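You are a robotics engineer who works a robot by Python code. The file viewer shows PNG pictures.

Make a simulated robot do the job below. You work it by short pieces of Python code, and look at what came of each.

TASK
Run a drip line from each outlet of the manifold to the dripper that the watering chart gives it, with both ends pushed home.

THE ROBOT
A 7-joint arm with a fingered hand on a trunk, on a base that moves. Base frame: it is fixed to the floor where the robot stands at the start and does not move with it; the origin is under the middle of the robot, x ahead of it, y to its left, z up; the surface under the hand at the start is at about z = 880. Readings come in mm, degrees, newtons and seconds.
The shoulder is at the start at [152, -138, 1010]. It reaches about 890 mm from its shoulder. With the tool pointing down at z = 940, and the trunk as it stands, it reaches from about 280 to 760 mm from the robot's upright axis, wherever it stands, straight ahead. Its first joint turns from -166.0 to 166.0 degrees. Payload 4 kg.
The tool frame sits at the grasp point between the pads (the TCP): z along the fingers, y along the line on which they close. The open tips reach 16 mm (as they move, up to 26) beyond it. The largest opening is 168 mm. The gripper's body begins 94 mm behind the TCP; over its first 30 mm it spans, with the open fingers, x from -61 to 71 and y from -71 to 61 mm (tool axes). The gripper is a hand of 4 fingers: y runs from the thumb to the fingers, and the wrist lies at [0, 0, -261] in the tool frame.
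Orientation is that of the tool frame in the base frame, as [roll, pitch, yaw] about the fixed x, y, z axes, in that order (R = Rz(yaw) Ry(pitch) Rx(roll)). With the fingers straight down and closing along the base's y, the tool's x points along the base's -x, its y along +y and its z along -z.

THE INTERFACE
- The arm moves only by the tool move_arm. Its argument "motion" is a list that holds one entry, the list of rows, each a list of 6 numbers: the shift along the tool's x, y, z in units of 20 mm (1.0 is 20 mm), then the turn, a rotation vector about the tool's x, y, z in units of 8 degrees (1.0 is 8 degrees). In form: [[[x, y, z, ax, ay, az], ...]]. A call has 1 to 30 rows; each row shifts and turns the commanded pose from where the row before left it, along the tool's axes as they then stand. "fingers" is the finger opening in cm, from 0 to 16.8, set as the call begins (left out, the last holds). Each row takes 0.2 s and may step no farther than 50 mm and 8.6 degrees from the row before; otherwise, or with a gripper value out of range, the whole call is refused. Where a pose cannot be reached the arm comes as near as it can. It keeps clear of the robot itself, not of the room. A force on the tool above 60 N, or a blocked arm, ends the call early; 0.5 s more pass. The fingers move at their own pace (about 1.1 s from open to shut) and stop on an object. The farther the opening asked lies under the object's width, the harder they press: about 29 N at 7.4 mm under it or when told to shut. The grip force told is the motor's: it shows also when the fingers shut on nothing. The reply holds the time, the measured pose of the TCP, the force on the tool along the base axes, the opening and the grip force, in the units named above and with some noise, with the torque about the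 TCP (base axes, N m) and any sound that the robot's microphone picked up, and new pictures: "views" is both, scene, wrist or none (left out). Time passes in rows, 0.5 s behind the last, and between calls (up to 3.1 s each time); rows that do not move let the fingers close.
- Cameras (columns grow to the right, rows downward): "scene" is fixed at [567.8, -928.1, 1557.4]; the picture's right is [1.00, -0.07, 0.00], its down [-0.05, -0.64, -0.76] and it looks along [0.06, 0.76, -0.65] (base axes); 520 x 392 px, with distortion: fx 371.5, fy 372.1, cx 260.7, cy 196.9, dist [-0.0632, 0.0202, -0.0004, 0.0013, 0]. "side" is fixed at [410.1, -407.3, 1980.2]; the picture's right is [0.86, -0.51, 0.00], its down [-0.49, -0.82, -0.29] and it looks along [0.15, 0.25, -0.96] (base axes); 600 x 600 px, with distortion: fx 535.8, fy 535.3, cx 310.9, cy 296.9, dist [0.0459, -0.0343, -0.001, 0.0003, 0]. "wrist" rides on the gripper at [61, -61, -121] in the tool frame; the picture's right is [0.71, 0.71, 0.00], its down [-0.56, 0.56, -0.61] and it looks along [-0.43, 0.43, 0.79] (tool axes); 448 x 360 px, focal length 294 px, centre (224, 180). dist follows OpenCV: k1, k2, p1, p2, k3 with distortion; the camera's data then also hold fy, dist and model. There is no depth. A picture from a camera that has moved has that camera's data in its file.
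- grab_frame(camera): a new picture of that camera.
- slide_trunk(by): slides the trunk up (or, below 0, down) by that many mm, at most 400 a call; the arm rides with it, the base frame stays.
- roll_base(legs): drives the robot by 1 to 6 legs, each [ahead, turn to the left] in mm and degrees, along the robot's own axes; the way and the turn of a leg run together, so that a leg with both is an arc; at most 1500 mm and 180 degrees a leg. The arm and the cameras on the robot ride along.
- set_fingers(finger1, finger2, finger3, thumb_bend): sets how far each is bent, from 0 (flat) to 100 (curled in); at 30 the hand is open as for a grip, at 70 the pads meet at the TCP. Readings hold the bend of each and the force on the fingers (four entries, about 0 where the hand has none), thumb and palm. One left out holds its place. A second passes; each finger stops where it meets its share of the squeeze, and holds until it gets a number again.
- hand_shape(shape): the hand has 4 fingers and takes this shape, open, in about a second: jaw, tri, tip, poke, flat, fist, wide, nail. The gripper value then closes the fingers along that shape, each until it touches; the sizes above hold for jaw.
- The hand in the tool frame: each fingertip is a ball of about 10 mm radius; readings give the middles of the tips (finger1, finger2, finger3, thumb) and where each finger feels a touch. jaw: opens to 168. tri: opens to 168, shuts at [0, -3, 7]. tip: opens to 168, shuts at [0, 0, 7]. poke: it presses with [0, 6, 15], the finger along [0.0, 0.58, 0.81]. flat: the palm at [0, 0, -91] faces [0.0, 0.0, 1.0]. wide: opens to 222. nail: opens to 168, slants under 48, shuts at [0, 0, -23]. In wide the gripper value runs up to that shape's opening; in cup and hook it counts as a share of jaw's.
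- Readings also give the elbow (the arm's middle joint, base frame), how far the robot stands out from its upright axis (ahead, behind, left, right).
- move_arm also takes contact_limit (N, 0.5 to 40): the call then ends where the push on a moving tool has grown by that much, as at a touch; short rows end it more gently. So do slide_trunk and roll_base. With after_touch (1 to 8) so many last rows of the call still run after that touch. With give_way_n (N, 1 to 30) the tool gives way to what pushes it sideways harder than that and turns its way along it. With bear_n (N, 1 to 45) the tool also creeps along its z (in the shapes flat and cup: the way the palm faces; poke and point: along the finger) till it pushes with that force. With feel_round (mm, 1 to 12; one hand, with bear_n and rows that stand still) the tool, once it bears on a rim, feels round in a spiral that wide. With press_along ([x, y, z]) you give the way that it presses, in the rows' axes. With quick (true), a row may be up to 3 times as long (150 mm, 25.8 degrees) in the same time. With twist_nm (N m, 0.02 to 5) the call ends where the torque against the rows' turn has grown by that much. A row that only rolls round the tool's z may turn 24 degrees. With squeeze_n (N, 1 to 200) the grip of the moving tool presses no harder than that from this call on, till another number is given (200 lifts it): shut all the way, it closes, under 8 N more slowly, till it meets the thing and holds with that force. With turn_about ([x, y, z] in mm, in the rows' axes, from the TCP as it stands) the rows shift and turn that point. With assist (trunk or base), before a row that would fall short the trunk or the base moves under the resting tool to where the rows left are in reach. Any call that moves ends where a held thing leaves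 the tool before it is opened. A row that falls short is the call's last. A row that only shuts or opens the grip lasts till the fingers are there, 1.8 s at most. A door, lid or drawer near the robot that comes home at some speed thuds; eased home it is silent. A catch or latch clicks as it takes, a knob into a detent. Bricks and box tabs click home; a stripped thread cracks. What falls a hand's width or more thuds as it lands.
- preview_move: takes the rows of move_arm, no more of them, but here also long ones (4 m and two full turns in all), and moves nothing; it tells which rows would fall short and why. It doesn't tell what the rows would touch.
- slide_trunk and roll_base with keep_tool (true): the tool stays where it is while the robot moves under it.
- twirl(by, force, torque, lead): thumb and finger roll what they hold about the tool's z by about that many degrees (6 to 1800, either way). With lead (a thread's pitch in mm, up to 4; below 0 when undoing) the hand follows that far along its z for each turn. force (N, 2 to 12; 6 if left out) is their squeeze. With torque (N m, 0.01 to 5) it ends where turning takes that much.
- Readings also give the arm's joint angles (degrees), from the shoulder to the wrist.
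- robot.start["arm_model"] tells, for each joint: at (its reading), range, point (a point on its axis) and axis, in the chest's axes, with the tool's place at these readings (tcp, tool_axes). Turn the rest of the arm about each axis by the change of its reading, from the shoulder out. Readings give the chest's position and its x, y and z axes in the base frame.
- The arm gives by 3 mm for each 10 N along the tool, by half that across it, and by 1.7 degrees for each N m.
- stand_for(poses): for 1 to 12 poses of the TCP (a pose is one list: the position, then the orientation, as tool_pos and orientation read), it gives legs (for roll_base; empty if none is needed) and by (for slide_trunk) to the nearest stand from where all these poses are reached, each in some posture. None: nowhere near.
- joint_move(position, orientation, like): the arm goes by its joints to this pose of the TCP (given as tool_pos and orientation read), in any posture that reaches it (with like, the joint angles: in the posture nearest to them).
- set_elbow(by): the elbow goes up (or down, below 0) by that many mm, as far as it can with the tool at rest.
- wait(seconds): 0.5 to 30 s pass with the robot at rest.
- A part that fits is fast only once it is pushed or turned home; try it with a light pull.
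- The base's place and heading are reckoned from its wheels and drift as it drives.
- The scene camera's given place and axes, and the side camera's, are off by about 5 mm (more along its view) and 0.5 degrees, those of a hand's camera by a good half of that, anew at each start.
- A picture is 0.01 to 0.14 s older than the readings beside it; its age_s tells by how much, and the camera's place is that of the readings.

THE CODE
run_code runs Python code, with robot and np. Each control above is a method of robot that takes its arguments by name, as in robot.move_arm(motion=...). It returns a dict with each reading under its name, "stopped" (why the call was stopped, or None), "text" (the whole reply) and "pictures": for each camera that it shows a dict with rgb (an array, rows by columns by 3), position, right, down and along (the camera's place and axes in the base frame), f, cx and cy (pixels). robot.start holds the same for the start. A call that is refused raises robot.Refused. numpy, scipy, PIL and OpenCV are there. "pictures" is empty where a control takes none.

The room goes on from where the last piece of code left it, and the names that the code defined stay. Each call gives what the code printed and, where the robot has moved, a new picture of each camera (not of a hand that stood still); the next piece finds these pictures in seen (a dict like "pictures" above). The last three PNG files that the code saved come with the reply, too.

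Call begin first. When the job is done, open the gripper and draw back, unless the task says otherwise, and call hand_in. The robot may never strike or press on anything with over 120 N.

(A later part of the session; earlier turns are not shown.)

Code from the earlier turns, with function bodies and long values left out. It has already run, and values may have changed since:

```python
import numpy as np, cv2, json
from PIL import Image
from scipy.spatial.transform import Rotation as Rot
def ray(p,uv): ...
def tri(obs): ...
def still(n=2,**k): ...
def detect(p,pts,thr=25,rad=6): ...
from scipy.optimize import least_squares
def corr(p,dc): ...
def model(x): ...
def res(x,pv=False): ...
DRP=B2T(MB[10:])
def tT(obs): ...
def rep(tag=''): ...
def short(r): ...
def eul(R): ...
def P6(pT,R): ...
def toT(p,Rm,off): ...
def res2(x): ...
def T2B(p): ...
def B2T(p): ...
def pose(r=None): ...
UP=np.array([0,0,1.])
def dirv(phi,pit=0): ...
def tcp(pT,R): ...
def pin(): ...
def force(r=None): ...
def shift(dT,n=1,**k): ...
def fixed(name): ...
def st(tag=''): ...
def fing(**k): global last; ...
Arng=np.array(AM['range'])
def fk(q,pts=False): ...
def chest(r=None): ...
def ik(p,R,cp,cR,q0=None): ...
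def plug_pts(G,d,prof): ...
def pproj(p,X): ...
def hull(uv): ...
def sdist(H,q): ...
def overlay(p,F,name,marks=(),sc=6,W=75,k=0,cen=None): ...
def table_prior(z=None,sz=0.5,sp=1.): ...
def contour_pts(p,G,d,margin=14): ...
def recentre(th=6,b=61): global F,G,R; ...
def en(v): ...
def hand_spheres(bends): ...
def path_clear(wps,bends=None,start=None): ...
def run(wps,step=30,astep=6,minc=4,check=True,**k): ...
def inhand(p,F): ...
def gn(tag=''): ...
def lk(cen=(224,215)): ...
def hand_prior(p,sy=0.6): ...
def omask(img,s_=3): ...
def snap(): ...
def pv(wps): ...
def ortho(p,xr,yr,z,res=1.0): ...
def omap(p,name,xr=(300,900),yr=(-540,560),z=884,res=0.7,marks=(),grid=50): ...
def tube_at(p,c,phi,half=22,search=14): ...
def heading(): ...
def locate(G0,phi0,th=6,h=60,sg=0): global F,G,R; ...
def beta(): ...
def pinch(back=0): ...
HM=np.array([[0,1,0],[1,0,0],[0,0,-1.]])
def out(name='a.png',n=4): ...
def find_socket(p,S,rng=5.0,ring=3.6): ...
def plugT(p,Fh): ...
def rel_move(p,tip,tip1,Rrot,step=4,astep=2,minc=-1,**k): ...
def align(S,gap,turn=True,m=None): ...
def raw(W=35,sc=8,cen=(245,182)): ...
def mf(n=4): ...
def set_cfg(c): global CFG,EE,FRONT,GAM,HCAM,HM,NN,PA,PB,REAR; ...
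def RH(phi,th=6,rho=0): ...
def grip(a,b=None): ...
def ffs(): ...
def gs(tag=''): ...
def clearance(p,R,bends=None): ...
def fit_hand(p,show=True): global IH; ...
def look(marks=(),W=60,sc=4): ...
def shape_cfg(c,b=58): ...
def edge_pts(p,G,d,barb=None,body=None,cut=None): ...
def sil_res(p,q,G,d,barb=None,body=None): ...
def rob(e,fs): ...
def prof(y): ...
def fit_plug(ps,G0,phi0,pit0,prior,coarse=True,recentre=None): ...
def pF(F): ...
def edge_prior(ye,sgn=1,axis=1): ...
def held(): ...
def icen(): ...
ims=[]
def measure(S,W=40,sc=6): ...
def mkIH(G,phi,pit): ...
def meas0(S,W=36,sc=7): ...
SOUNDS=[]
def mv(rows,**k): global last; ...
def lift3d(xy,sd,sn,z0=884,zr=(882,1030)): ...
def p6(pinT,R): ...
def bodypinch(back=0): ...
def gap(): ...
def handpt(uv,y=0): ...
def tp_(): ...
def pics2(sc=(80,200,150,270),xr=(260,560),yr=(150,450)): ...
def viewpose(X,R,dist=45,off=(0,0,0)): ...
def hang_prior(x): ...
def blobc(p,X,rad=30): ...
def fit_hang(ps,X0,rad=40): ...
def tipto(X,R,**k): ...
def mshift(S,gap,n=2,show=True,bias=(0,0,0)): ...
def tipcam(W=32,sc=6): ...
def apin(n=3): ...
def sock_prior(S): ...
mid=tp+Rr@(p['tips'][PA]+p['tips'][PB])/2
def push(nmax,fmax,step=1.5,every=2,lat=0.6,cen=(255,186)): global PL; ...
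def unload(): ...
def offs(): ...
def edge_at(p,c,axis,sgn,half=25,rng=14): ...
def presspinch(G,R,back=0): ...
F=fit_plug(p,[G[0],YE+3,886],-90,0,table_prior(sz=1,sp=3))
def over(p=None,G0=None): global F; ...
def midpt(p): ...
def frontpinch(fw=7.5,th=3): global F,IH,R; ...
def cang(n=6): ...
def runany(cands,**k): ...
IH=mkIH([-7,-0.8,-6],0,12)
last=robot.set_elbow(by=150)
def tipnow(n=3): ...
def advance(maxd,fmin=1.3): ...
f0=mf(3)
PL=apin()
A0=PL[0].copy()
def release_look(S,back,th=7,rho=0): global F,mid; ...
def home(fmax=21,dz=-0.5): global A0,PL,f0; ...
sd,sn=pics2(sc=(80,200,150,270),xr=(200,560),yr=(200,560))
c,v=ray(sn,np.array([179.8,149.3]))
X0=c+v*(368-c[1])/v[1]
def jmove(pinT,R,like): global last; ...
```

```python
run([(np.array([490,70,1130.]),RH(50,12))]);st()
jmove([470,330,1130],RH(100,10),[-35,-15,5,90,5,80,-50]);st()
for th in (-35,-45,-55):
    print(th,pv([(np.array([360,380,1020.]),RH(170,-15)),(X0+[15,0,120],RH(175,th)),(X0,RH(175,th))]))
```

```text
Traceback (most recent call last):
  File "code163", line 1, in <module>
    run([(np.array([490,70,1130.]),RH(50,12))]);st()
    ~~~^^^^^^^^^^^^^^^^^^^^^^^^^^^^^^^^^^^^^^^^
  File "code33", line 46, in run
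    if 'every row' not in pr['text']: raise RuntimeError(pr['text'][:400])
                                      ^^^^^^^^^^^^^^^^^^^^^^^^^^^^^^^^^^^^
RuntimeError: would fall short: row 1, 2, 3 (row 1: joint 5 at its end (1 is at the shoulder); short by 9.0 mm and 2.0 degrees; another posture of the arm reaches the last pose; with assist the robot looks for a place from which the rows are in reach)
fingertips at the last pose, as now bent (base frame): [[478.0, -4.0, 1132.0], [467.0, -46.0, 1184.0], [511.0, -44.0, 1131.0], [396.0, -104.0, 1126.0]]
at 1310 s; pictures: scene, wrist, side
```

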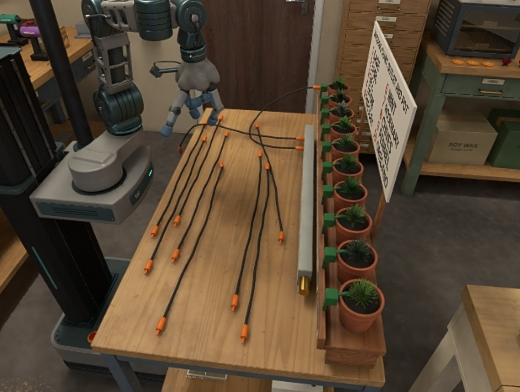

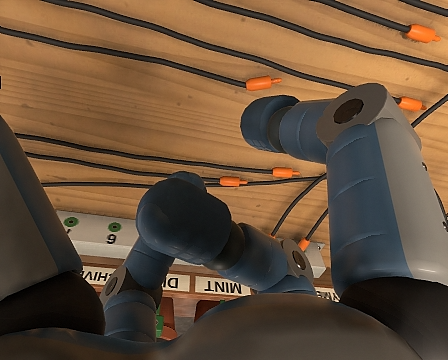

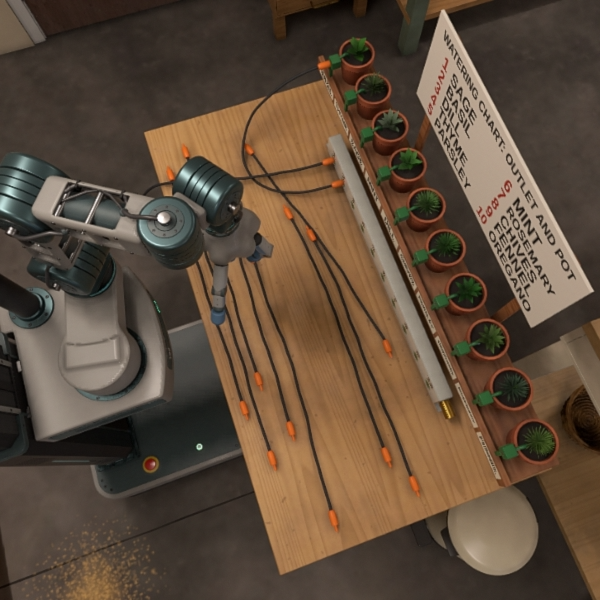

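```python
def ikn(pinT,R,like,w=0.15):
    cp,cR=chest();p=tcp(pinT,R);like=np.array(like,float)
    def f(q):
        a,b=fk(q);return np.r_[cR@a+cp-p,Rot.from_matrix((cR@b).T@R).as_rotvec()*300,w*(q-like)]
    o=least_squares(f,np.clip(like,Arng[:,0]+1,Arng[:,1]-1),bounds=(Arng[:,0],Arng[:,1]));return o.x,np.linalg.norm(o.fun[:6])
def jcheck(q1):
    cp,cR=chest();q0=np.array(last['joint angles'],float);P=[];worst=(999,)
    for u in np.linspace(0,1,25):
        a,b=fk(q0+(q1-q0)*u);p_,R_=cR@a+cp,cR@b;P.append(p_);c=clearance(p_,R_)
        if c[0]<worst[0]: worst=c
    P=np.array(P);return worst,P.min(0).round(),P.max(0).round()
q1,e=ikn([470,330,1090],RH(100,0),[-35,-15,5,90,5,80,-50]);print(q1.round(),e,jcheck(q1))
```

```text
[-36. -18.  -7.  97.   4.  90. -50.] 0.17243171246764302 ((200.3, 'th', 'table'), array([ 470.,   63., 1084.]), array([ 549.,  330., 1097.]))
at 1310 s; pictures: none, as the robot has not moved
```

```python
def jgo(pinT,R,like,minc=60):
    q1,e=ikn(pinT,R,like);c=jcheck(q1)
    if e>3 or c[0][0]<minc: raise RuntimeError('jgo %s %s'%(e,c))
    return jmove(pinT,R,q1)
jgo([470,330,1090],RH(100,0),[-35,-15,5,90,5,80,-50]);st()
for th in (-35,-45,-55):
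    print(th,pv([(np.array([360,380,1020.]),RH(170,-15)),(X0+[15,0,120],RH(175,th)),(X0,RH(175,th))]))
print(robot.stand_for(poses=[p6(X0,RH(175,-45))])['text'])
```

```text
pin [ 469.9  330.5 1090.6] F [-0.5 -0.2 -0.1] bend [62.0, 100.0, 62.0, 0.0] ff [0.0, 0.1, 0.1, 0.0, 0.1, 0.1] j [-36, -15, -7, 97, -10, 90, -39] chest 1057.6  
-35 ('would fall short: row 7, 8, 9 (row 7: joint 5, 6 at its end (1 is at the shoulder); short by 61.0 mm and 10.0 degrees; another posture of the arm reaches the last pose; with assist the robot looks for', (-20.1, 'th', 'table'))
-45 ('would fall short: row 7, 8, 9, 10 (row 7: joint 5, 6 at its end (1 is at the shoulder); short by 37.0 mm and 9.0 degrees; another posture of the arm reaches the last pose; with assist the robot looks ', (-2.6, 'th', 'table'))
-55 ('would fall short: row 6, 7, 8, 9, 10 (row 6: joint 5, 6 at its end (1 is at the shoulder); short by 8.0 mm and 3.0 degrees; another posture of the arm reaches the last pose; with assist the robot look', (18.6, 'th', 'table'))
legs: []
by: 0.0
at 1315 s; pictures: scene, wrist, side
```

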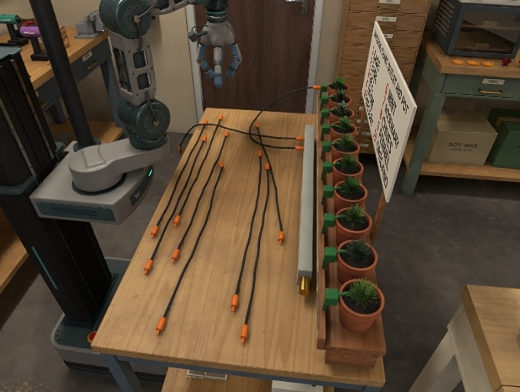

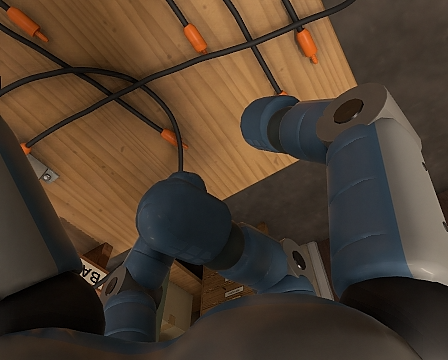

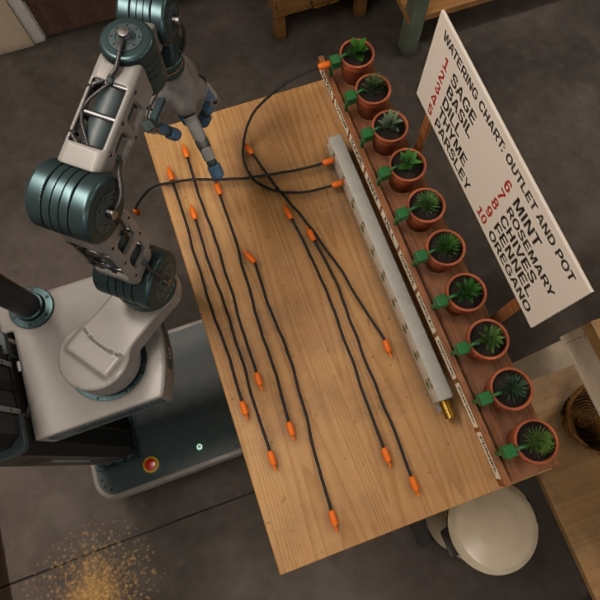

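```python
sd=fixed('side');sn=fixed('scene')
X0,e=tri([(sd,np.array([137,212.])),(sn,np.array([179.8,149.3]))]);print(X0,e)
def ikall(pinT,R,dz=0,n=25,seed=0):
    cp,cR=chest();cp=cp+[0,0,dz];p=tcp(pinT,R);rs=np.random.RandomState(seed);mid_=Arng.mean(1);half=(Arng[:,1]-Arng[:,0])/2;res_=[]
    def f(q):
        a,b=fk(q);return np.r_[cR@a+cp-p,Rot.from_matrix((cR@b).T@R).as_rotvec()*300,3*((q-mid_)/half)**3]
    for i in range(n):
        o=least_squares(f,mid_+half*rs.uniform(-.8,.8,7),bounds=(Arng[:,0],Arng[:,1]),max_nfev=60)
        if np.linalg.norm(o.fun[:6])<2 and not any(np.abs(o.x-q).max()<15 for _,q in res_): res_.append((float(np.min(half-np.abs(o.x-mid_))),o.x))
    return [(round(m),q.round().astype(int).tolist()) for m,q in sorted(res_,key=lambda t:-t[0])[:3]]
for ph,th in ((175,-55),(150,-55),(130,-50),(200,-55)):
    for dz in (0,-150): print(ph,th,dz,clearance(tcp(X0,RH(ph,th)),RH(ph,th)),ikall(X0,RH(ph,th),dz,n=10))
```

```text
[272.9 385.2 758.5] [0.1, 0.1]
175 -55 0 (23.6, 'th', 'table') [(32, [-64, -72, 57, 115, 47, 44, -62]), (1, [163, 105, 80, 59, 66, 27, -123])]
175 -55 -150 (23.6, 'th', 'table') [(20, [-67, -70, 30, 125, 64, 56, -84])]
150 -55 0 (30.6, 'th', 'table') [(35, [-78, -41, 61, 104, 49, 55, -63])]
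150 -55 -150 (30.6, 'th', 'table') [(14, [-95, -19, 35, 115, 70, 59, -90])]
130 -50 0 (36.1, 'th', 'table') [(40, [-78, -28, 59, 98, 44, 64, -57])]
130 -50 -150 (36.1, 'th', 'table') [(5, [-95, -8, 41, 100, 79, 69, -97])]
200 -55 0 (26.6, 'th', 'table') [(21, [-50, -99, 56, 126, 47, 31, -63])]
200 -55 -150 (26.6, 'th', 'table') [(17, [-45, -106, 27, 130, 63, 46, -87])]
at 1315 s; pictures: none, as the robot has not moved
```

```python
jgo(X0+[20,0,230],RH(165,-40),[-65,-55,35,105,45,65,-70],minc=50);st()
R=RH(168,-55);d=dirv(168);nl=dirv(258);grip(56)
print(pv([(X0+[0,0,120],R),(X0,R)]))
ps=[]
for off in (-d*30+[0,0,75],d*20-nl*12+[0,0,55],-d*5+nl*15+[0,0,35]):
    run([(X0+off,R)],step=15,contact_limit=3);ps.append(snap())
st();Image.fromarray(np.hstack([p['rgb'] for p in ps])).save('b.png')
F=fit_hang(ps,X0);pF(F)
ims.clear()
for k,p in enumerate(ps): ims.append(overlay(p,F,None,sc=8,W=30,k=k))
out(n=3)
```

```text
pin [293.8 385.  990.2] F [-0.  -0.3 -0.9] bend [62.0, 100.0, 62.0, 0.0] ff [0.1, 0.0, 0.0, 0.0, 0.1, 0.0] j [-70, -53, 10, 119, 76, 64, -109] chest 1057.3  
('every row is in reach', (24.6, 'th', 'table'))
 pin [274.8 371.3 794.6] F [-0.2  0.  -0.7] bend [56.0, 100.0, 56.0, 0.0] ff [0.0, 0.1, 0.0, 0.0, 0.0, 0.0] j [-70, -62, 49, 121, 47, 48, -62] chest 1057.6  
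G [278.7 388.3 748. ] phi 180.1 pit -89.0 rms 0.31 n 157
at 1334 s; pictures: scene, wrist, side, b.png, a.png
```

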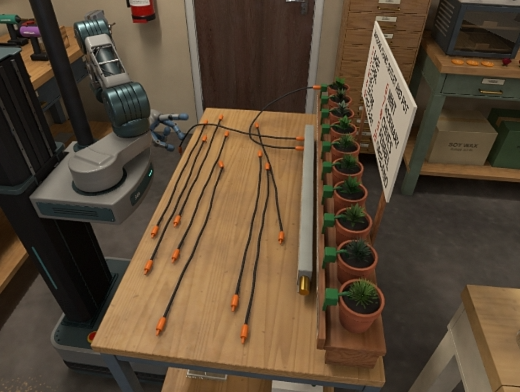

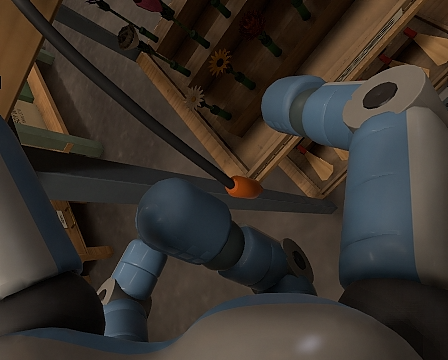

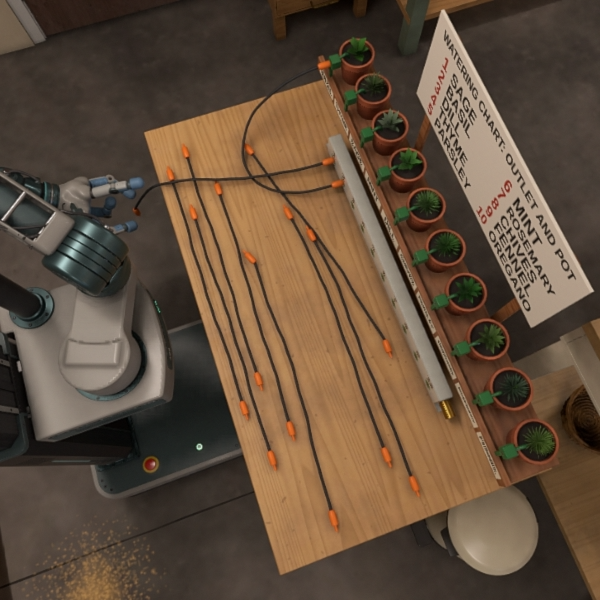

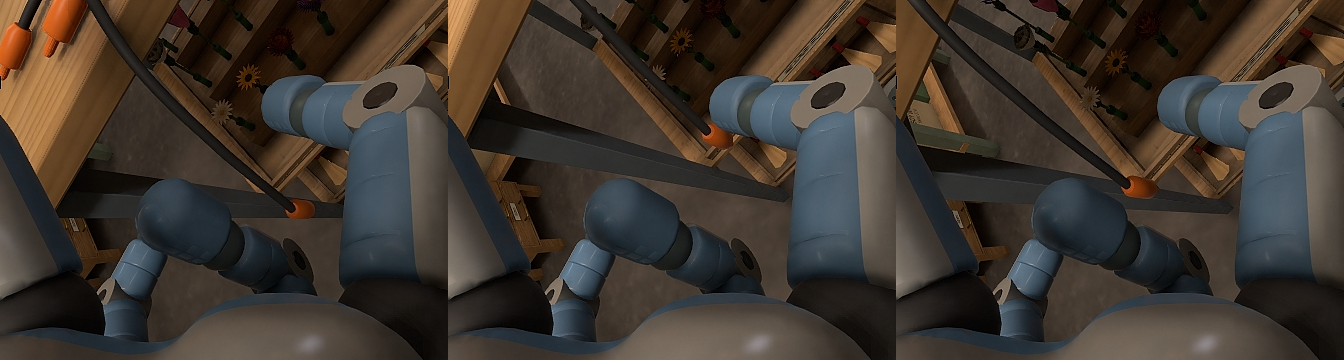

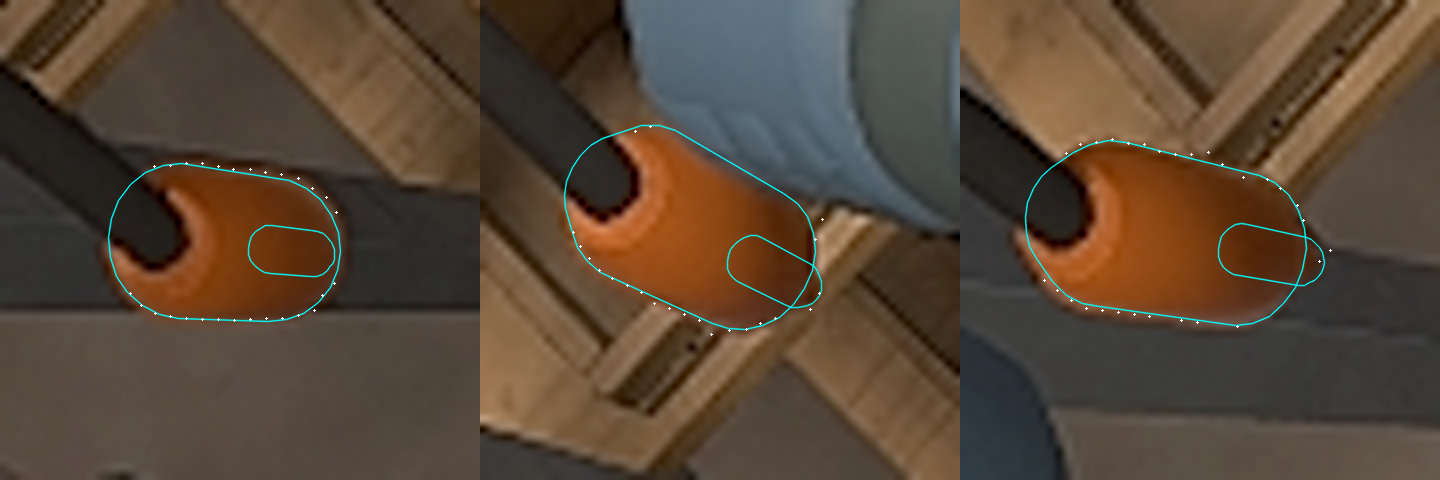

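```python
def hangpinch(R,ps,up=3.0,tries=3):
    global F,IH
    still(1,squeeze_n=200);fw=R@HM.T@np.array([1.,0,0]);nl=R@HM.T@np.array([0,1.,0]);d=np.cross(nl,UP);d/=np.linalg.norm(d)
    run([(F['G']+[0,0,up+12]+d*12,R)],step=10,contact_limit=3);ps=ps[-2:]+[snap()]
    grip(62);run([(F['G']+[0,0,up],R)],step=6,contact_limit=3);p=snap();ps.append(p)
    F=fit_plug(ps,F['G'],180,-89,hang_prior,recentre=False);pF(F)
    F2=fit_plug(p,F['G'],180,-89,lambda x:hang_prior(x)+[(x[2]-F['G'][2])/0.3],recentre=False);pF(F2);ims.append(overlay(p,F2,None,sc=6,W=40))
    shift(F2['G']+[0,0,up]-midpt(p))
    for i in range(tries):
        grip(65);grip(67);grip(100);gs('shut');c=cang(5)
        if c is None: print('no contact');return False
        v=R@HM.T@np.array([c[1],0,c[0]]);e=v@d;print('   contact offset fwd %.1f up %.1f'%(e,v[2]))
        if abs(e)<0.9 or i==tries-1: break
        grip(65);shift(d*e)
    raw(45,5,(235,172));return True
ims.clear();R=RH(168,-70);print(pv([(F['G']+[0,0,15],R),(F['G'],R)]))
hangpinch(R,ps);IH=mkIH([2.8,0,-6],0,-20);p,Fh=look(W=45);out(n=3);st()
```

```text
('every row is in reach', (38.1, 'th', 'table'))
G [276.7 387.1 753. ] phi 179.9 pit -89.0 rms 0.35 n 258
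G [276.8 387.2 752.9] phi 180.0 pit -89.0 rms 0.24 n 91
shut pin [277.  387.5 756.5] F [-0.  -0.1  0.2] b [69.0, 69.0] ff [10.0, 10.1] tips [14.1 -5.6] [-13.4  -4.9] gap 27.5 touch [[-0.2, 7.0, -5.9], [-0.3, -6.0, -5.0]] 
   contact offset fwd -0.2 up -0.1
    hand: tip [ 28.4   0.2 -15.4] yaw -0.1 pit -19.1 above tips -0.3 rms 0.28 n 42
 pin [277.  387.5 756.5] F [ 0.2  0.4 -0.2] bend [68.0, 100.0, 69.0, 0.0] ff [9.6, 0.0, 9.7, 0.0, 0.0, 0.1] j [-80, -52, 75, 101, 62, 51, -70] chest 1057.6
at 1347 s; pictures: scene, wrist, side, a.png
```

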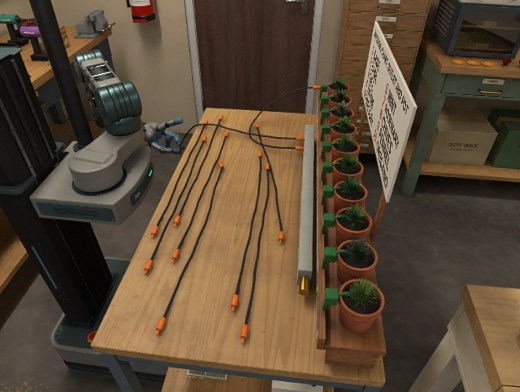

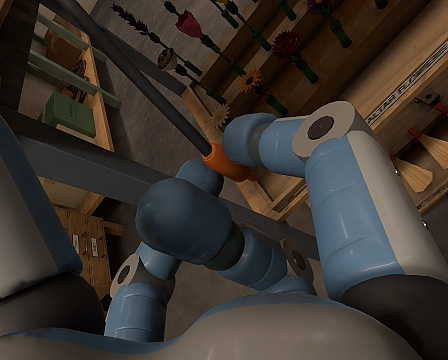

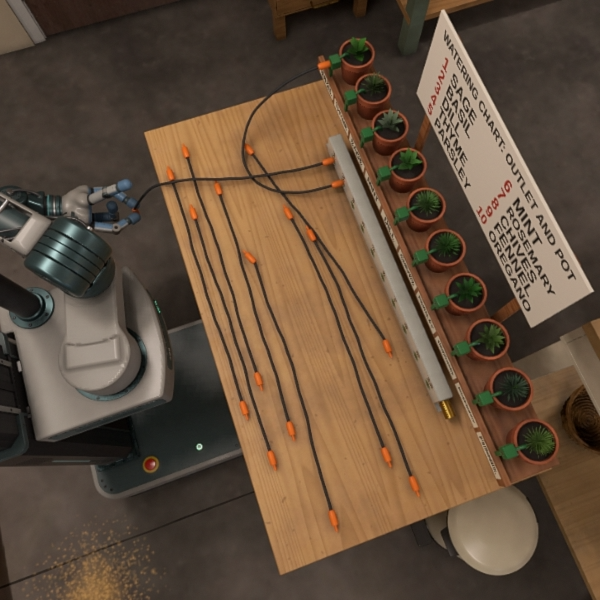

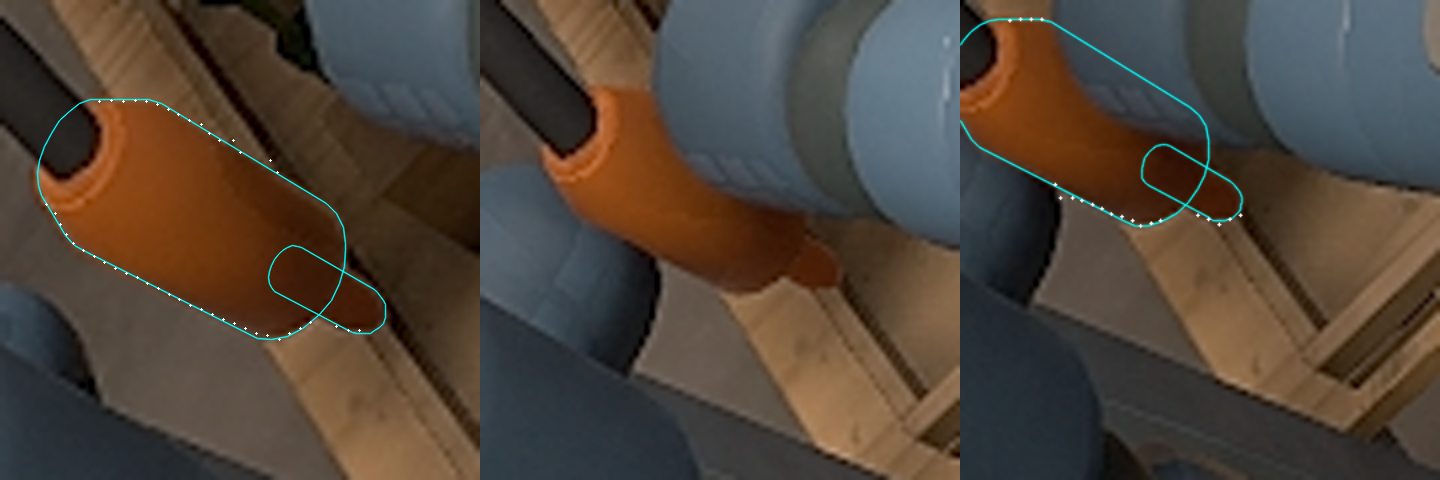

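```python
ims.clear()
runany([[(np.array([280,387,860.]),RH(168,-58)),(np.array([305,385,960.]),RH(165,t1)),(np.array([400,360,1050.]),RH(140,t2))] for t1,t2 in ((-40,-10),(-30,0))],step=15,astep=5);gs('a');st()
runany([[(np.array([510,320,z]),RH(80,t)),(np.array([620,270,z-10]),RH(20,15)),(np.array([720,246,1045.]),RH(0,19))] for z,t in ((1110,8),(1080,8),(1080,20))],step=15,astep=5);gs('b');st()
p,Fh=look(W=45);out(n=1)
```

```text
a pin [ 400.5  359.9 1050.1] F [0.8 0.4 0.1] b [68.0, 69.0] ff [9.8, 9.7] tips [14.1 -5.6] [-13.4  -4.9] gap 27.5 touch [[-0.4, 6.7, -5.4], [-0.4, -6.3, -5.2]] 
 pin [ 400.5  359.9 1050.1] F [0.8 0.4 0.1] bend [68.0, 100.0, 69.0, 0.0] ff [9.8, 0.1, 9.7, 0.0, 0.0, 0.1] j [-44, -41, -3, 104, 55, 80, -108] chest 1066.9  
b pin [ 720.4  246.8 1043.6] F [-0.5  0.4 -1. ] b [68.0, 69.0] ff [9.5, 9.6] tips [14.1 -5.6] [-13.4  -4.9] gap 27.5 touch [[0.0, 6.8, -5.8], [-0.1, -6.5, -5.0]] 
 pin [ 720.4  246.8 1043.6] F [-0.5  0.4 -1. ] bend [68.0, 100.0, 69.0, 0.0] ff [9.5, 0.0, 9.6, 0.0, 0.1, 0.0] j [-26, -6, 10, 92, 20, 60, 14] chest 1072.3  
    hand: tip [ 28.8  -0.1 -15.1] yaw -0.7 pit -19.1 above tips 0.1 rms 0.31 n 59
at 1362 s; pictures: scene, wrist, side, a.png
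```

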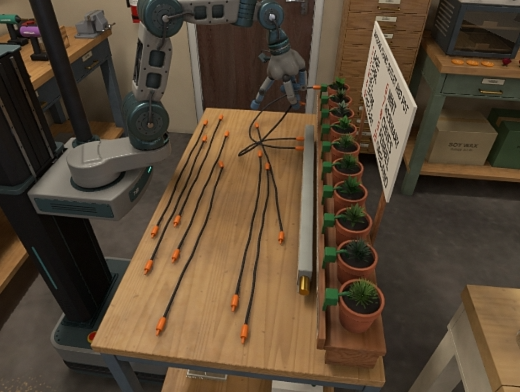

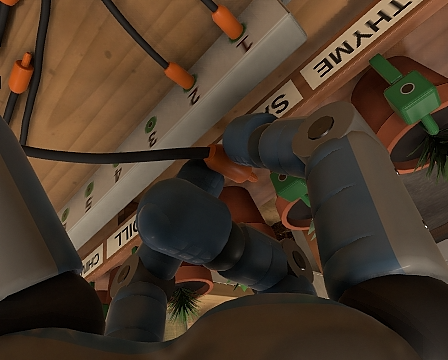

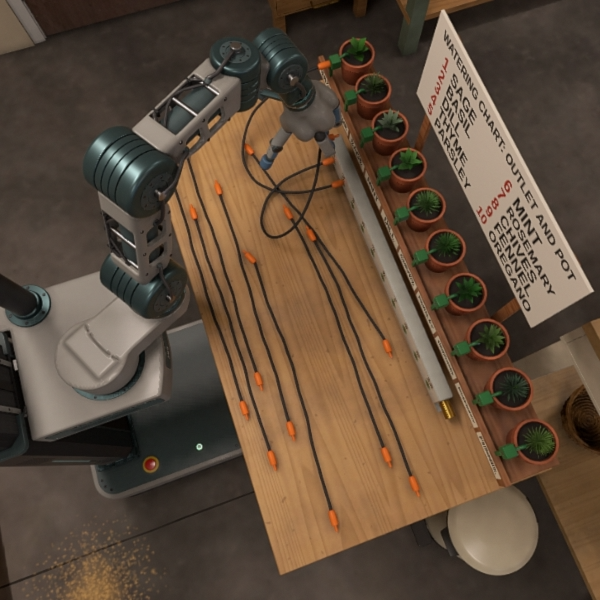

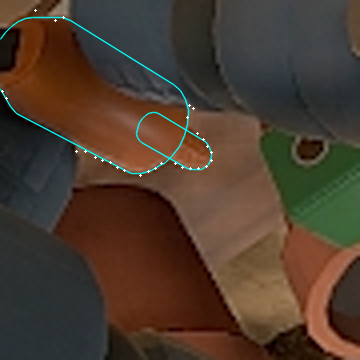

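```python
def bright(k=1.5):
    ims[:]=[(255*np.clip(i/255.*min(k,max(1,95/i.mean())),0,1)).astype(np.uint8) for i in ims]
def aim(S,R,g0=15):
    global f0
    run([tipto(S+[-g0-10,0,3],R),tipto(S+[-g0,0,0],R)],step=8,minc=0)
    e=mshift(S,6);e=mshift(S,3.5)
    f0=mf(3);ok,f=advance(10);t=tipnow();print('touch',ok,f,'tip-S',t-S);tipcam()
    return ok,t[0]-S[0]
ims.clear();S=np.array(DRP[2],float)+[3,0,-2];R=RH(0,19);print(S)
aim(S,R);bright();out(n=3)
```

```text
[ 800.7  246.  1018.8]
   tip-socket [-14.7   0.3   0.3] yaw -0.9 pit -0.1 S-model [ 0.  -2.   0.6] score 28
   tip-socket [-6.9  0.8  1.6] yaw -0.9 pit -0.0 S-model [ 0.  -2.4 -1.3] score 23
touch True [-1.5  0.4  0.1] tip-S [ 4.8 -0.7 -1.4]
at 1383 s; pictures: scene, wrist, side, a.png
```

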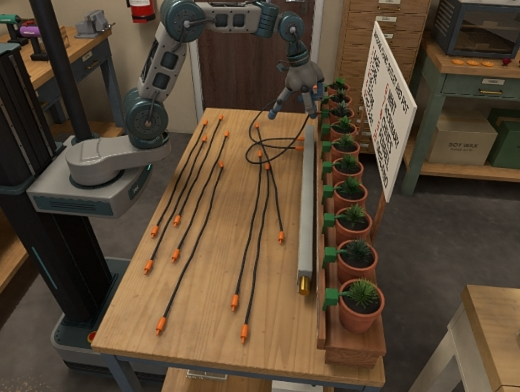

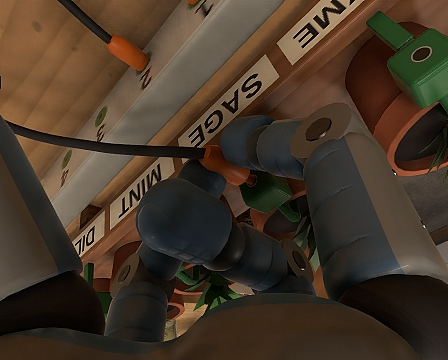

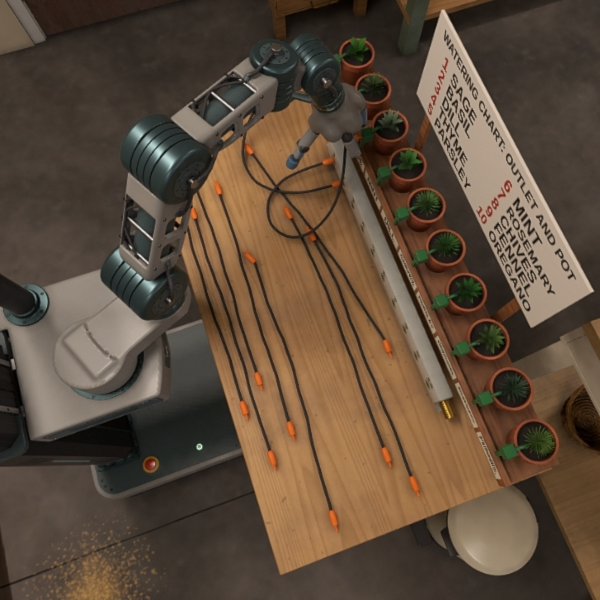

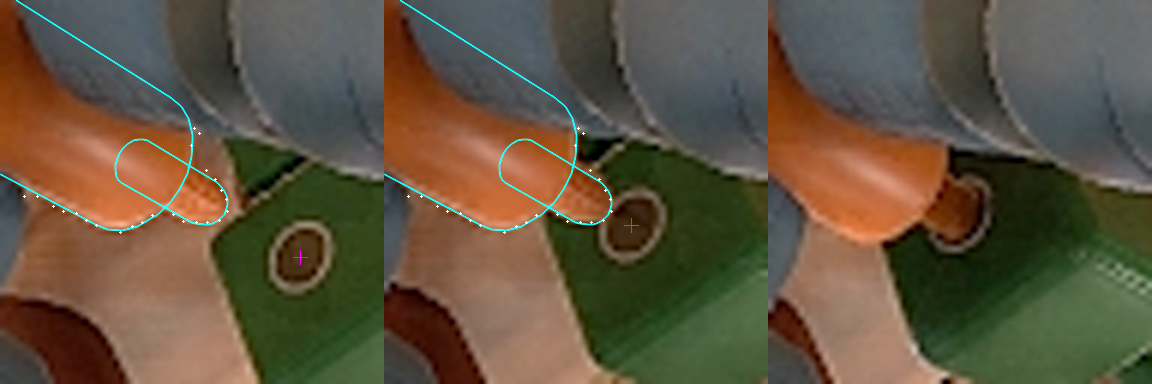

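```python
def pushin(dmax=5.2,fmax=6.8):
    global PL,A0
    PL=apin();A0=PL[0].copy()
    for i in range(8):
        P_,f=PL;e=P_-A0;c=np.clip(-0.6*e[1:]*(np.abs(e[1:])>0.4),-1,1)
        shift([1.5,c[0],c[1]],n=2);PL=apin(2);P_,f=PL
        print('  in',(P_-A0).round(1),'F',(f-f0).round(1),gap()[0])
        if f0[0]-f[0]>fmax or (P_-A0)[0]>dmax: break
    tipcam()
ims.clear();pushin();release_look(S,12,th=14);bright();out(n=2)
```

```text
in [ 0.2 -0.2  0.9] F [-3.1  0.5 -0.1] 24.6
  in [ 0.4  0.6 -0.7] F [-4.2  0.5  0.1] 24.6
  in [ 2.  -0.4  0.7] F [-4.9  0.5  0.1] 24.6
  in [ 3.6 -0.5 -0.3] F [-5.7  0.7  0.4] 24.6
  in [ 3.5  0.9 -0.3] F [-7.6  0.4  0.4] 24.6
G [ 778.9  245.1 1020.8] phi -0.7 pit 0.8 rms 0.25 n 84
G-mid [11.6  0.8  4.8]
at 1396 s; pictures: scene, wrist, side, a.png
```

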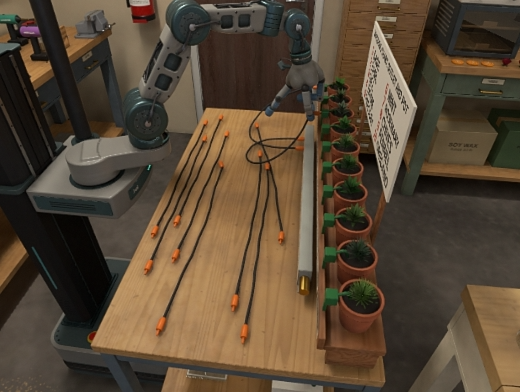

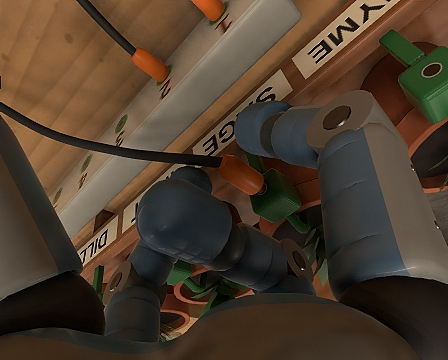

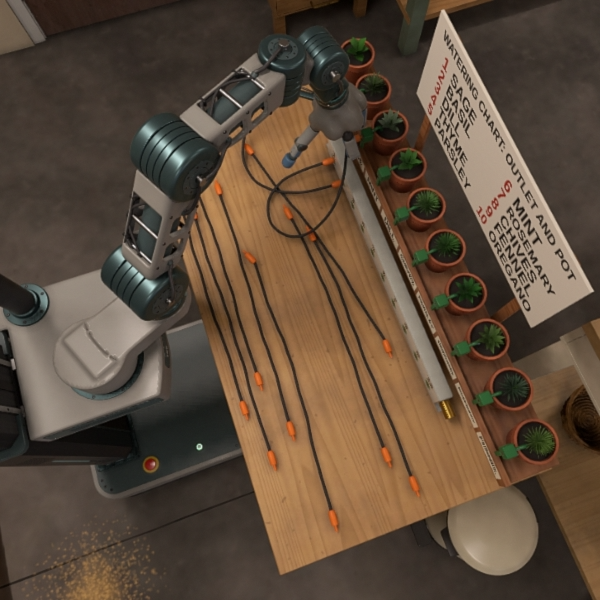

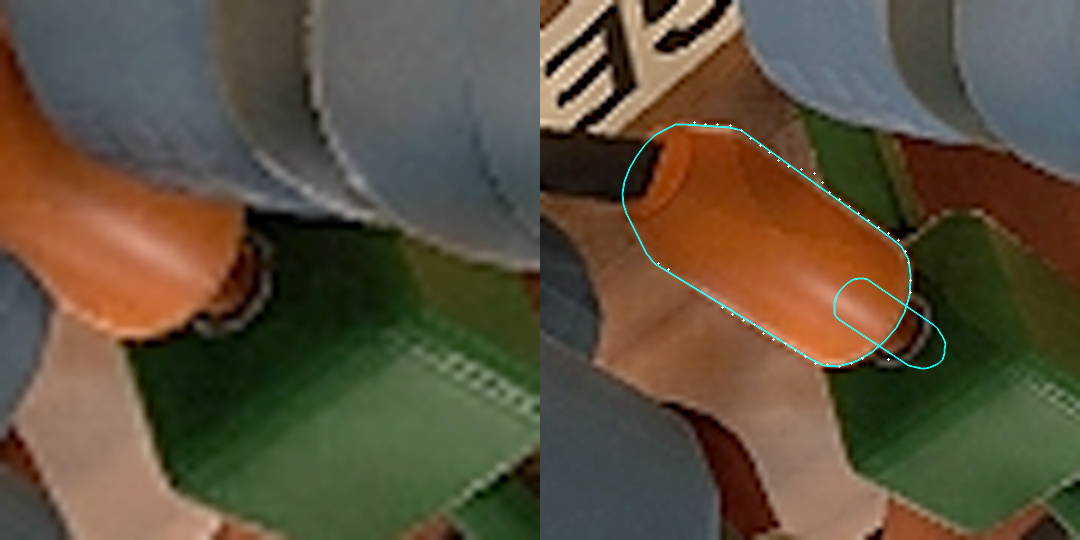

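```python
def sockfit(Ss,sy=0.7,sz=0.6):
    global F,mid
    p=snap()
    def pri_sock(x):
        d=dirv(x[3],x[4]);g=x[:3]+d*(Ss[0]-x[0])/d[0]
        return [x[3]/1.5,x[4]/1.5,(g[1]-Ss[1])/sy,(g[2]-Ss[2])/sz*2]
    F=fit_plug(p,Ss+[-19,0,0],0,0,pri_sock,recentre=False);pF(F);ims.append(overlay(p,F,None,sc=5,W=45))
    mid=midpt(p);print('G-mid',F['G']-mid)
def release_look(S,back,th=7,rho=0):
    f=mf(2)-f0;shift([f[0]*0.4,0,0])
    v=[]
    for i in range(3):
        still(1);tp,Rr=pose();t=np.array(last['fingertips']);v.append(tp+Rr@(t[PA]+t[PB])/2)
    ax=np.mean(v,0);grip(64);a=pin()
    run([(a+[-back,0,0],RH(0,th,rho))],step=4,astep=2,minc=-4,check=False)
    sockfit(np.array([S[0],ax[1],ax[2]]),sy=1.5)
ims.clear();sockfit(np.array([S[0],244.5,1018.5]))
if home():
    P,R=pose();shift(-R[:,2]*25+[-12,0,0],n=4,contact_limit=3);raw(45,5,(250,160))
bright();out(n=4)
```

```text
G [ 781.3  243.9 1018.6] phi -0.3 pit 0.3 rms 0.35 n 90
G-mid [13.9 -0.4  2.6]
T pin [ 762.   244.1 1015.7] F [-0.9  0.1 -0.1] b [69.0, 70.0] ff [4.6, 2.4] tips [10.7 -6.4] [-10.3  -6.3] gap 21.0 touch [[3.8, 4.3, -8.1], [4.8, -3.0, -6.9]] 
   0 [0.  0.9 2.1] F [-2.6  0.2 -0.2] 21.0
   1 [2.9 1.  0.5] F [-6.3  0.1 -0. ] 22.4
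   2 [3.2 1.2 0.4] F [-7.4  0.1 -0. ] 22.4
   3 [ 3.5  0.1 -0.3] F [-9.5  0.3  0.1] 22.4
   >> heard: snap
   4 [6.7 0.6 1.9] F [-7.5  0.1  0.3] 22.4
   5 [7.7 0.  0.1] F [-10.3   0.5   1.6] 22.4
   6 [ 8.1 -0.2 -0. ] F [-14.4   0.7   2.1] 22.1
unloaded [-1.1  1.5  0.6]
SNAPPED
at 1422 s; pictures: scene, wrist, side, a.png
```

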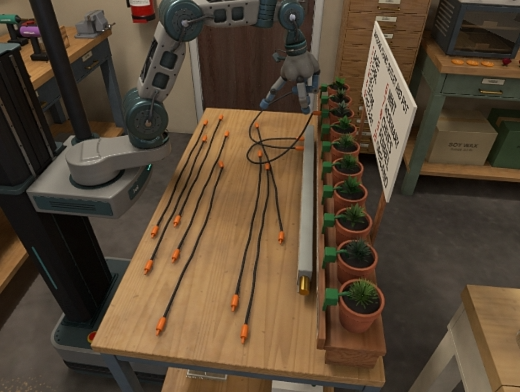

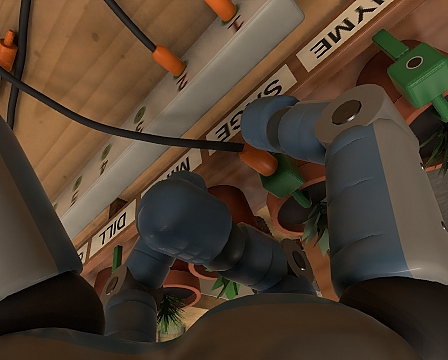

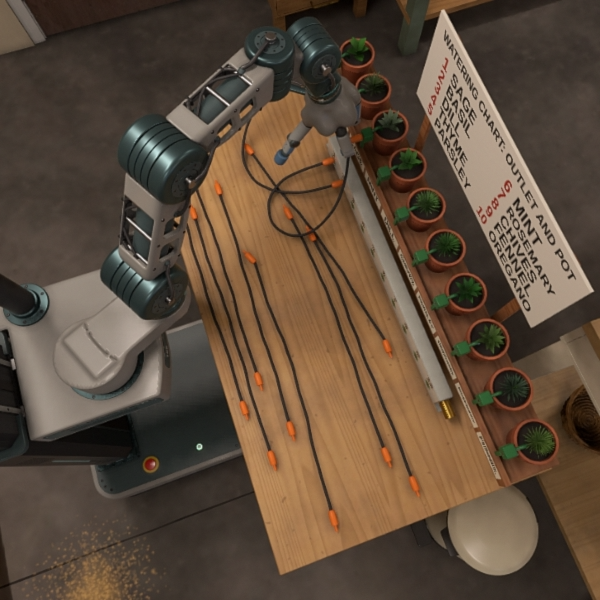

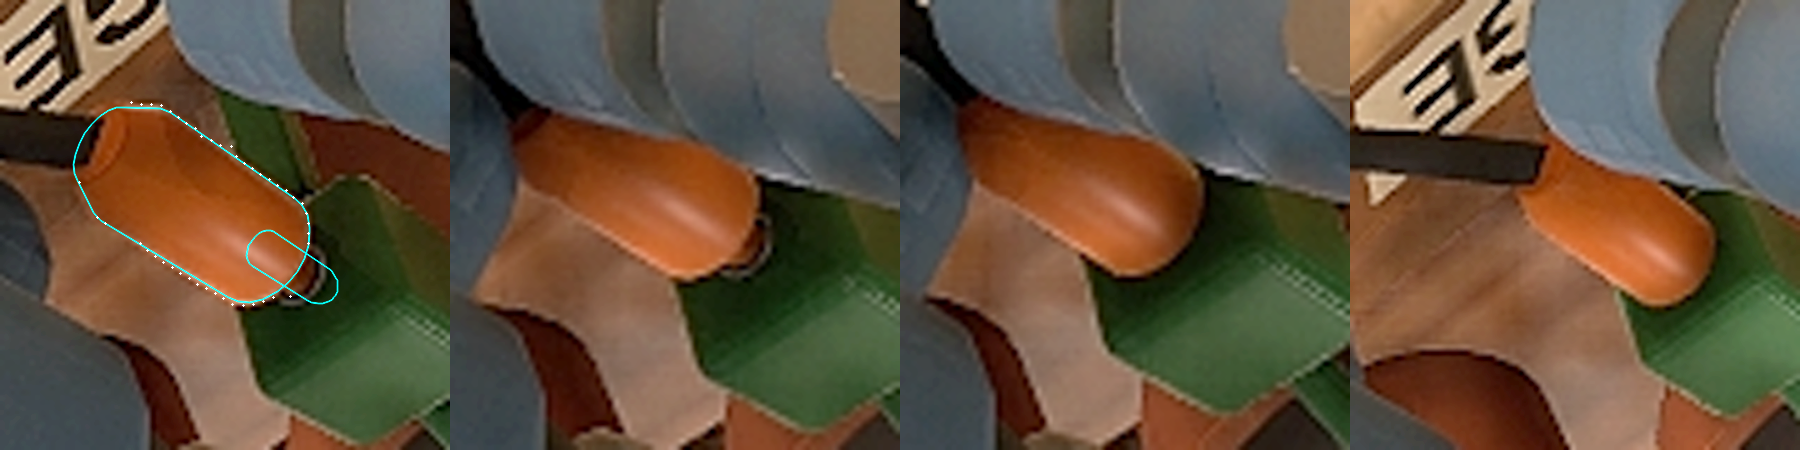

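```python
run([(np.array([700,200,1090.]),RH(0,14)),(np.array([600,-50,1090.]),RH(0,6)),(np.array([520,-330,1080.]),RH(-30,4))]);st()
sd=fixed('side');sn=fixed('scene');omap(sd,'b.png')
Image.fromarray(cv2.resize(sn['rgb'][70:200,210:340],None,fx=6,fy=6,interpolation=cv2.INTER_CUBIC)).save('a.png')
```

```text
pin [ 523.1 -330.4 1076. ] F [1.1 0.3 0.3] bend [62.0, 100.0, 62.0, 0.0] ff [0.0, 0.1, 0.1, 0.0, 0.1, 0.0] j [34, 16, -4, 102, -8, 77, -13] chest 1087.3
at 1427 s; pictures: scene, wrist, side, b.png, a.png
```

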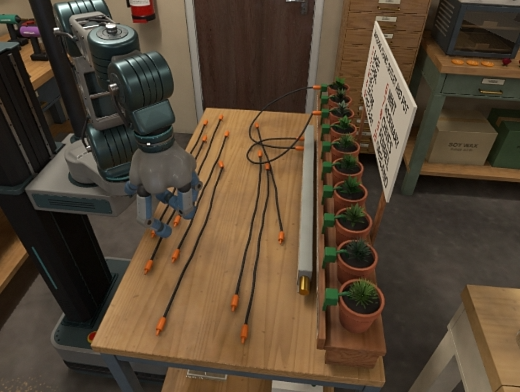

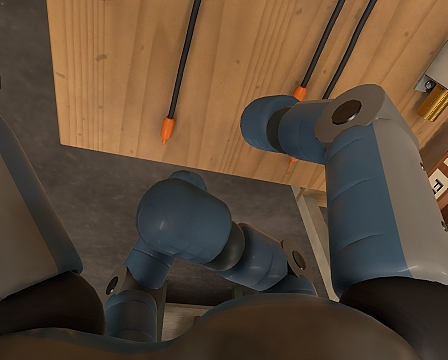

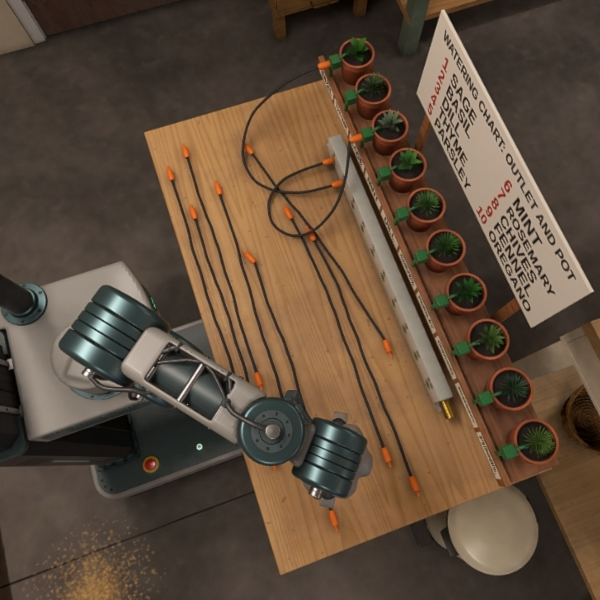

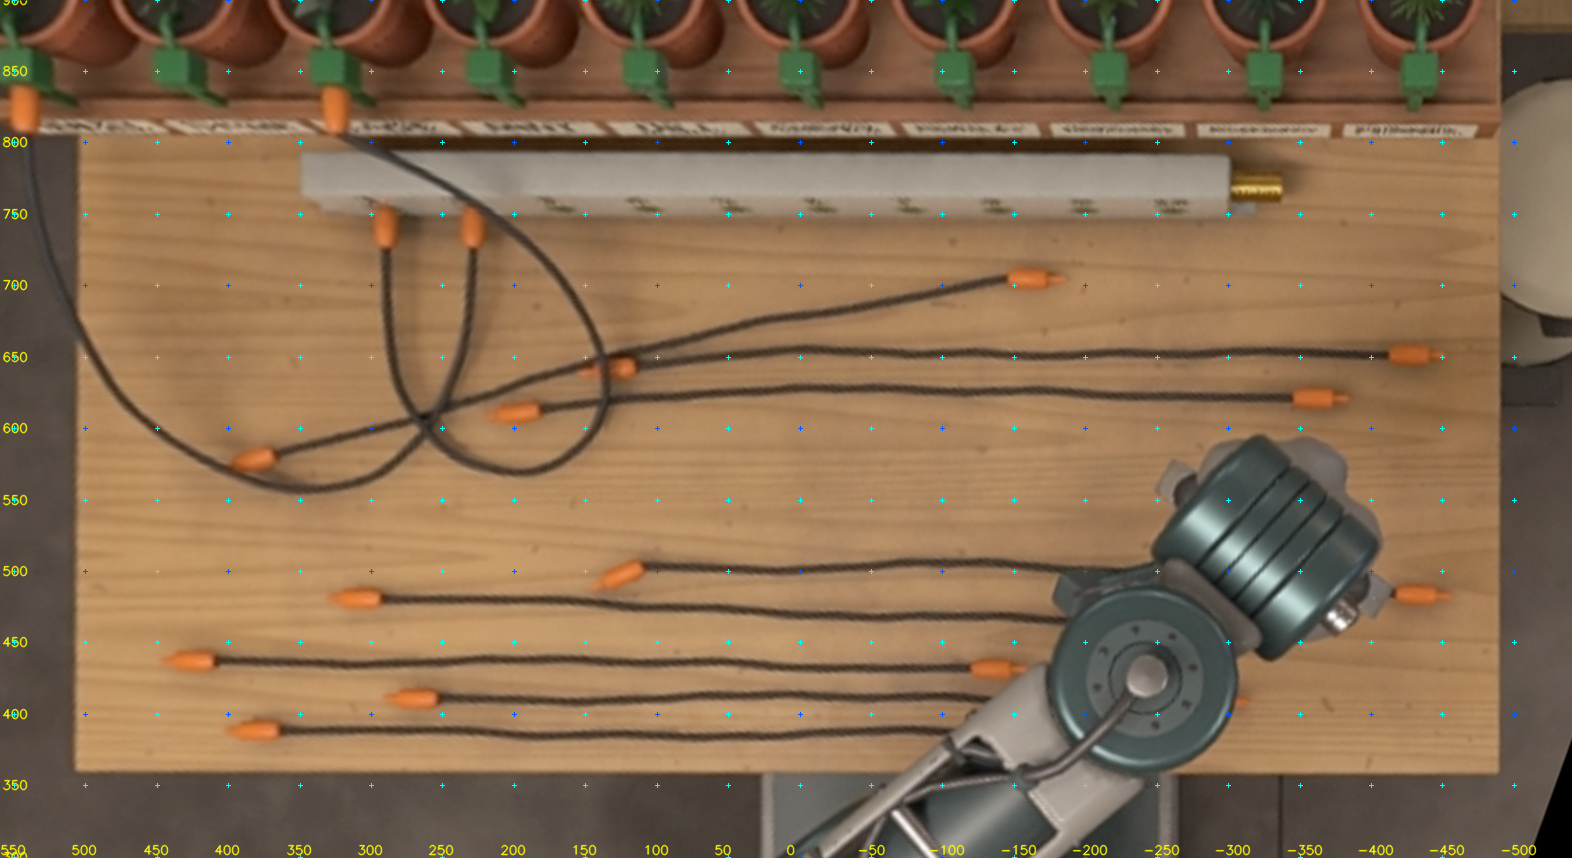

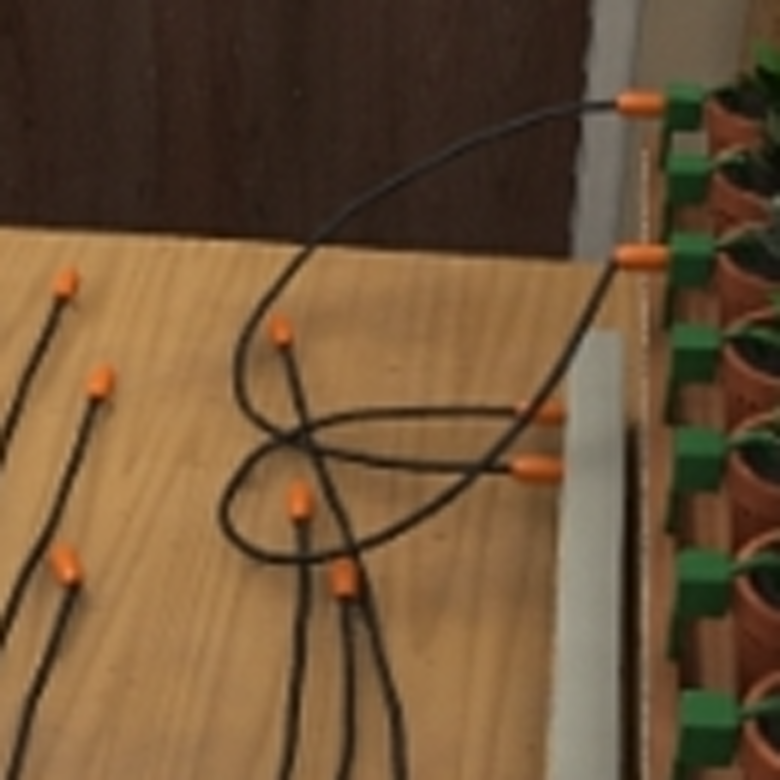

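```python
for xy in [(735,195),(700,163),(670,146),(640,136),(600,143)]: print(xy,lift3d(xy,sd,sn,zr=(882,1015)))
```

```text
(735, 195) [([724.0, 172.0, 933.0], 82), ([719.0, 162.0, 953.0], 56), ([712.0, 149.0, 982.0], 64)]
(700, 163) [([690.0, 142.0, 932.0], 48), ([684.0, 129.0, 961.0], 62), ([676.0, 111.0, 1002.0], 61)]
(670, 146) [([665.0, 133.0, 914.0], 55), ([654.0, 106.0, 977.0], 54), ([648.0, 93.0, 1008.0], 62)]
(640, 136) [([637.0, 127.0, 905.0], 53), ([623.0, 88.0, 999.0], 34)]
(600, 143) [([599.0, 139.0, 893.0], 57), ([592.0, 112.0, 957.0], 58)]
at 1427 s; pictures: none, as the robot has not moved
```

```python
ims.clear();grip(60);R=RH(25,8)
run([(np.array([620,0,1060.]),RH(10,6)),(np.array([682,139,1010.]),R),(np.array([682,139,907.]),R)],step=15,astep=8);raw(120,2,(230,170))
grip(70);grip(72);print(gap());raw(120,2,(230,170))
run([(np.array([672,145,950.]),RH(30,10)),(np.array([645,200,1010.]),RH(15,10)),(np.array([640,280,1020.]),RH(-10,10)),(np.array([665,345,995.]),RH(-35,10))],step=8,astep=4,contact_limit=3);st();print(gap());raw(120,2,(230,170));out(n=3)
```

```text
(15.9, [7.4, -4.6], [-8.5, -5.7])
 pin [665.4 344.1 993.3] F [-0.4 -0.1  1.1] bend [71.0, 100.0, 71.0, 0.0] ff [0.0, 0.0, 0.0, 0.0, 0.1, 0.0] j [-39, -5, 27, 80, 27, 68, 53] chest 1087.3  
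(15.9, [7.4, -4.6], [-8.5, -5.7])
at 1452 s; pictures: scene, wrist, side, a.png
```

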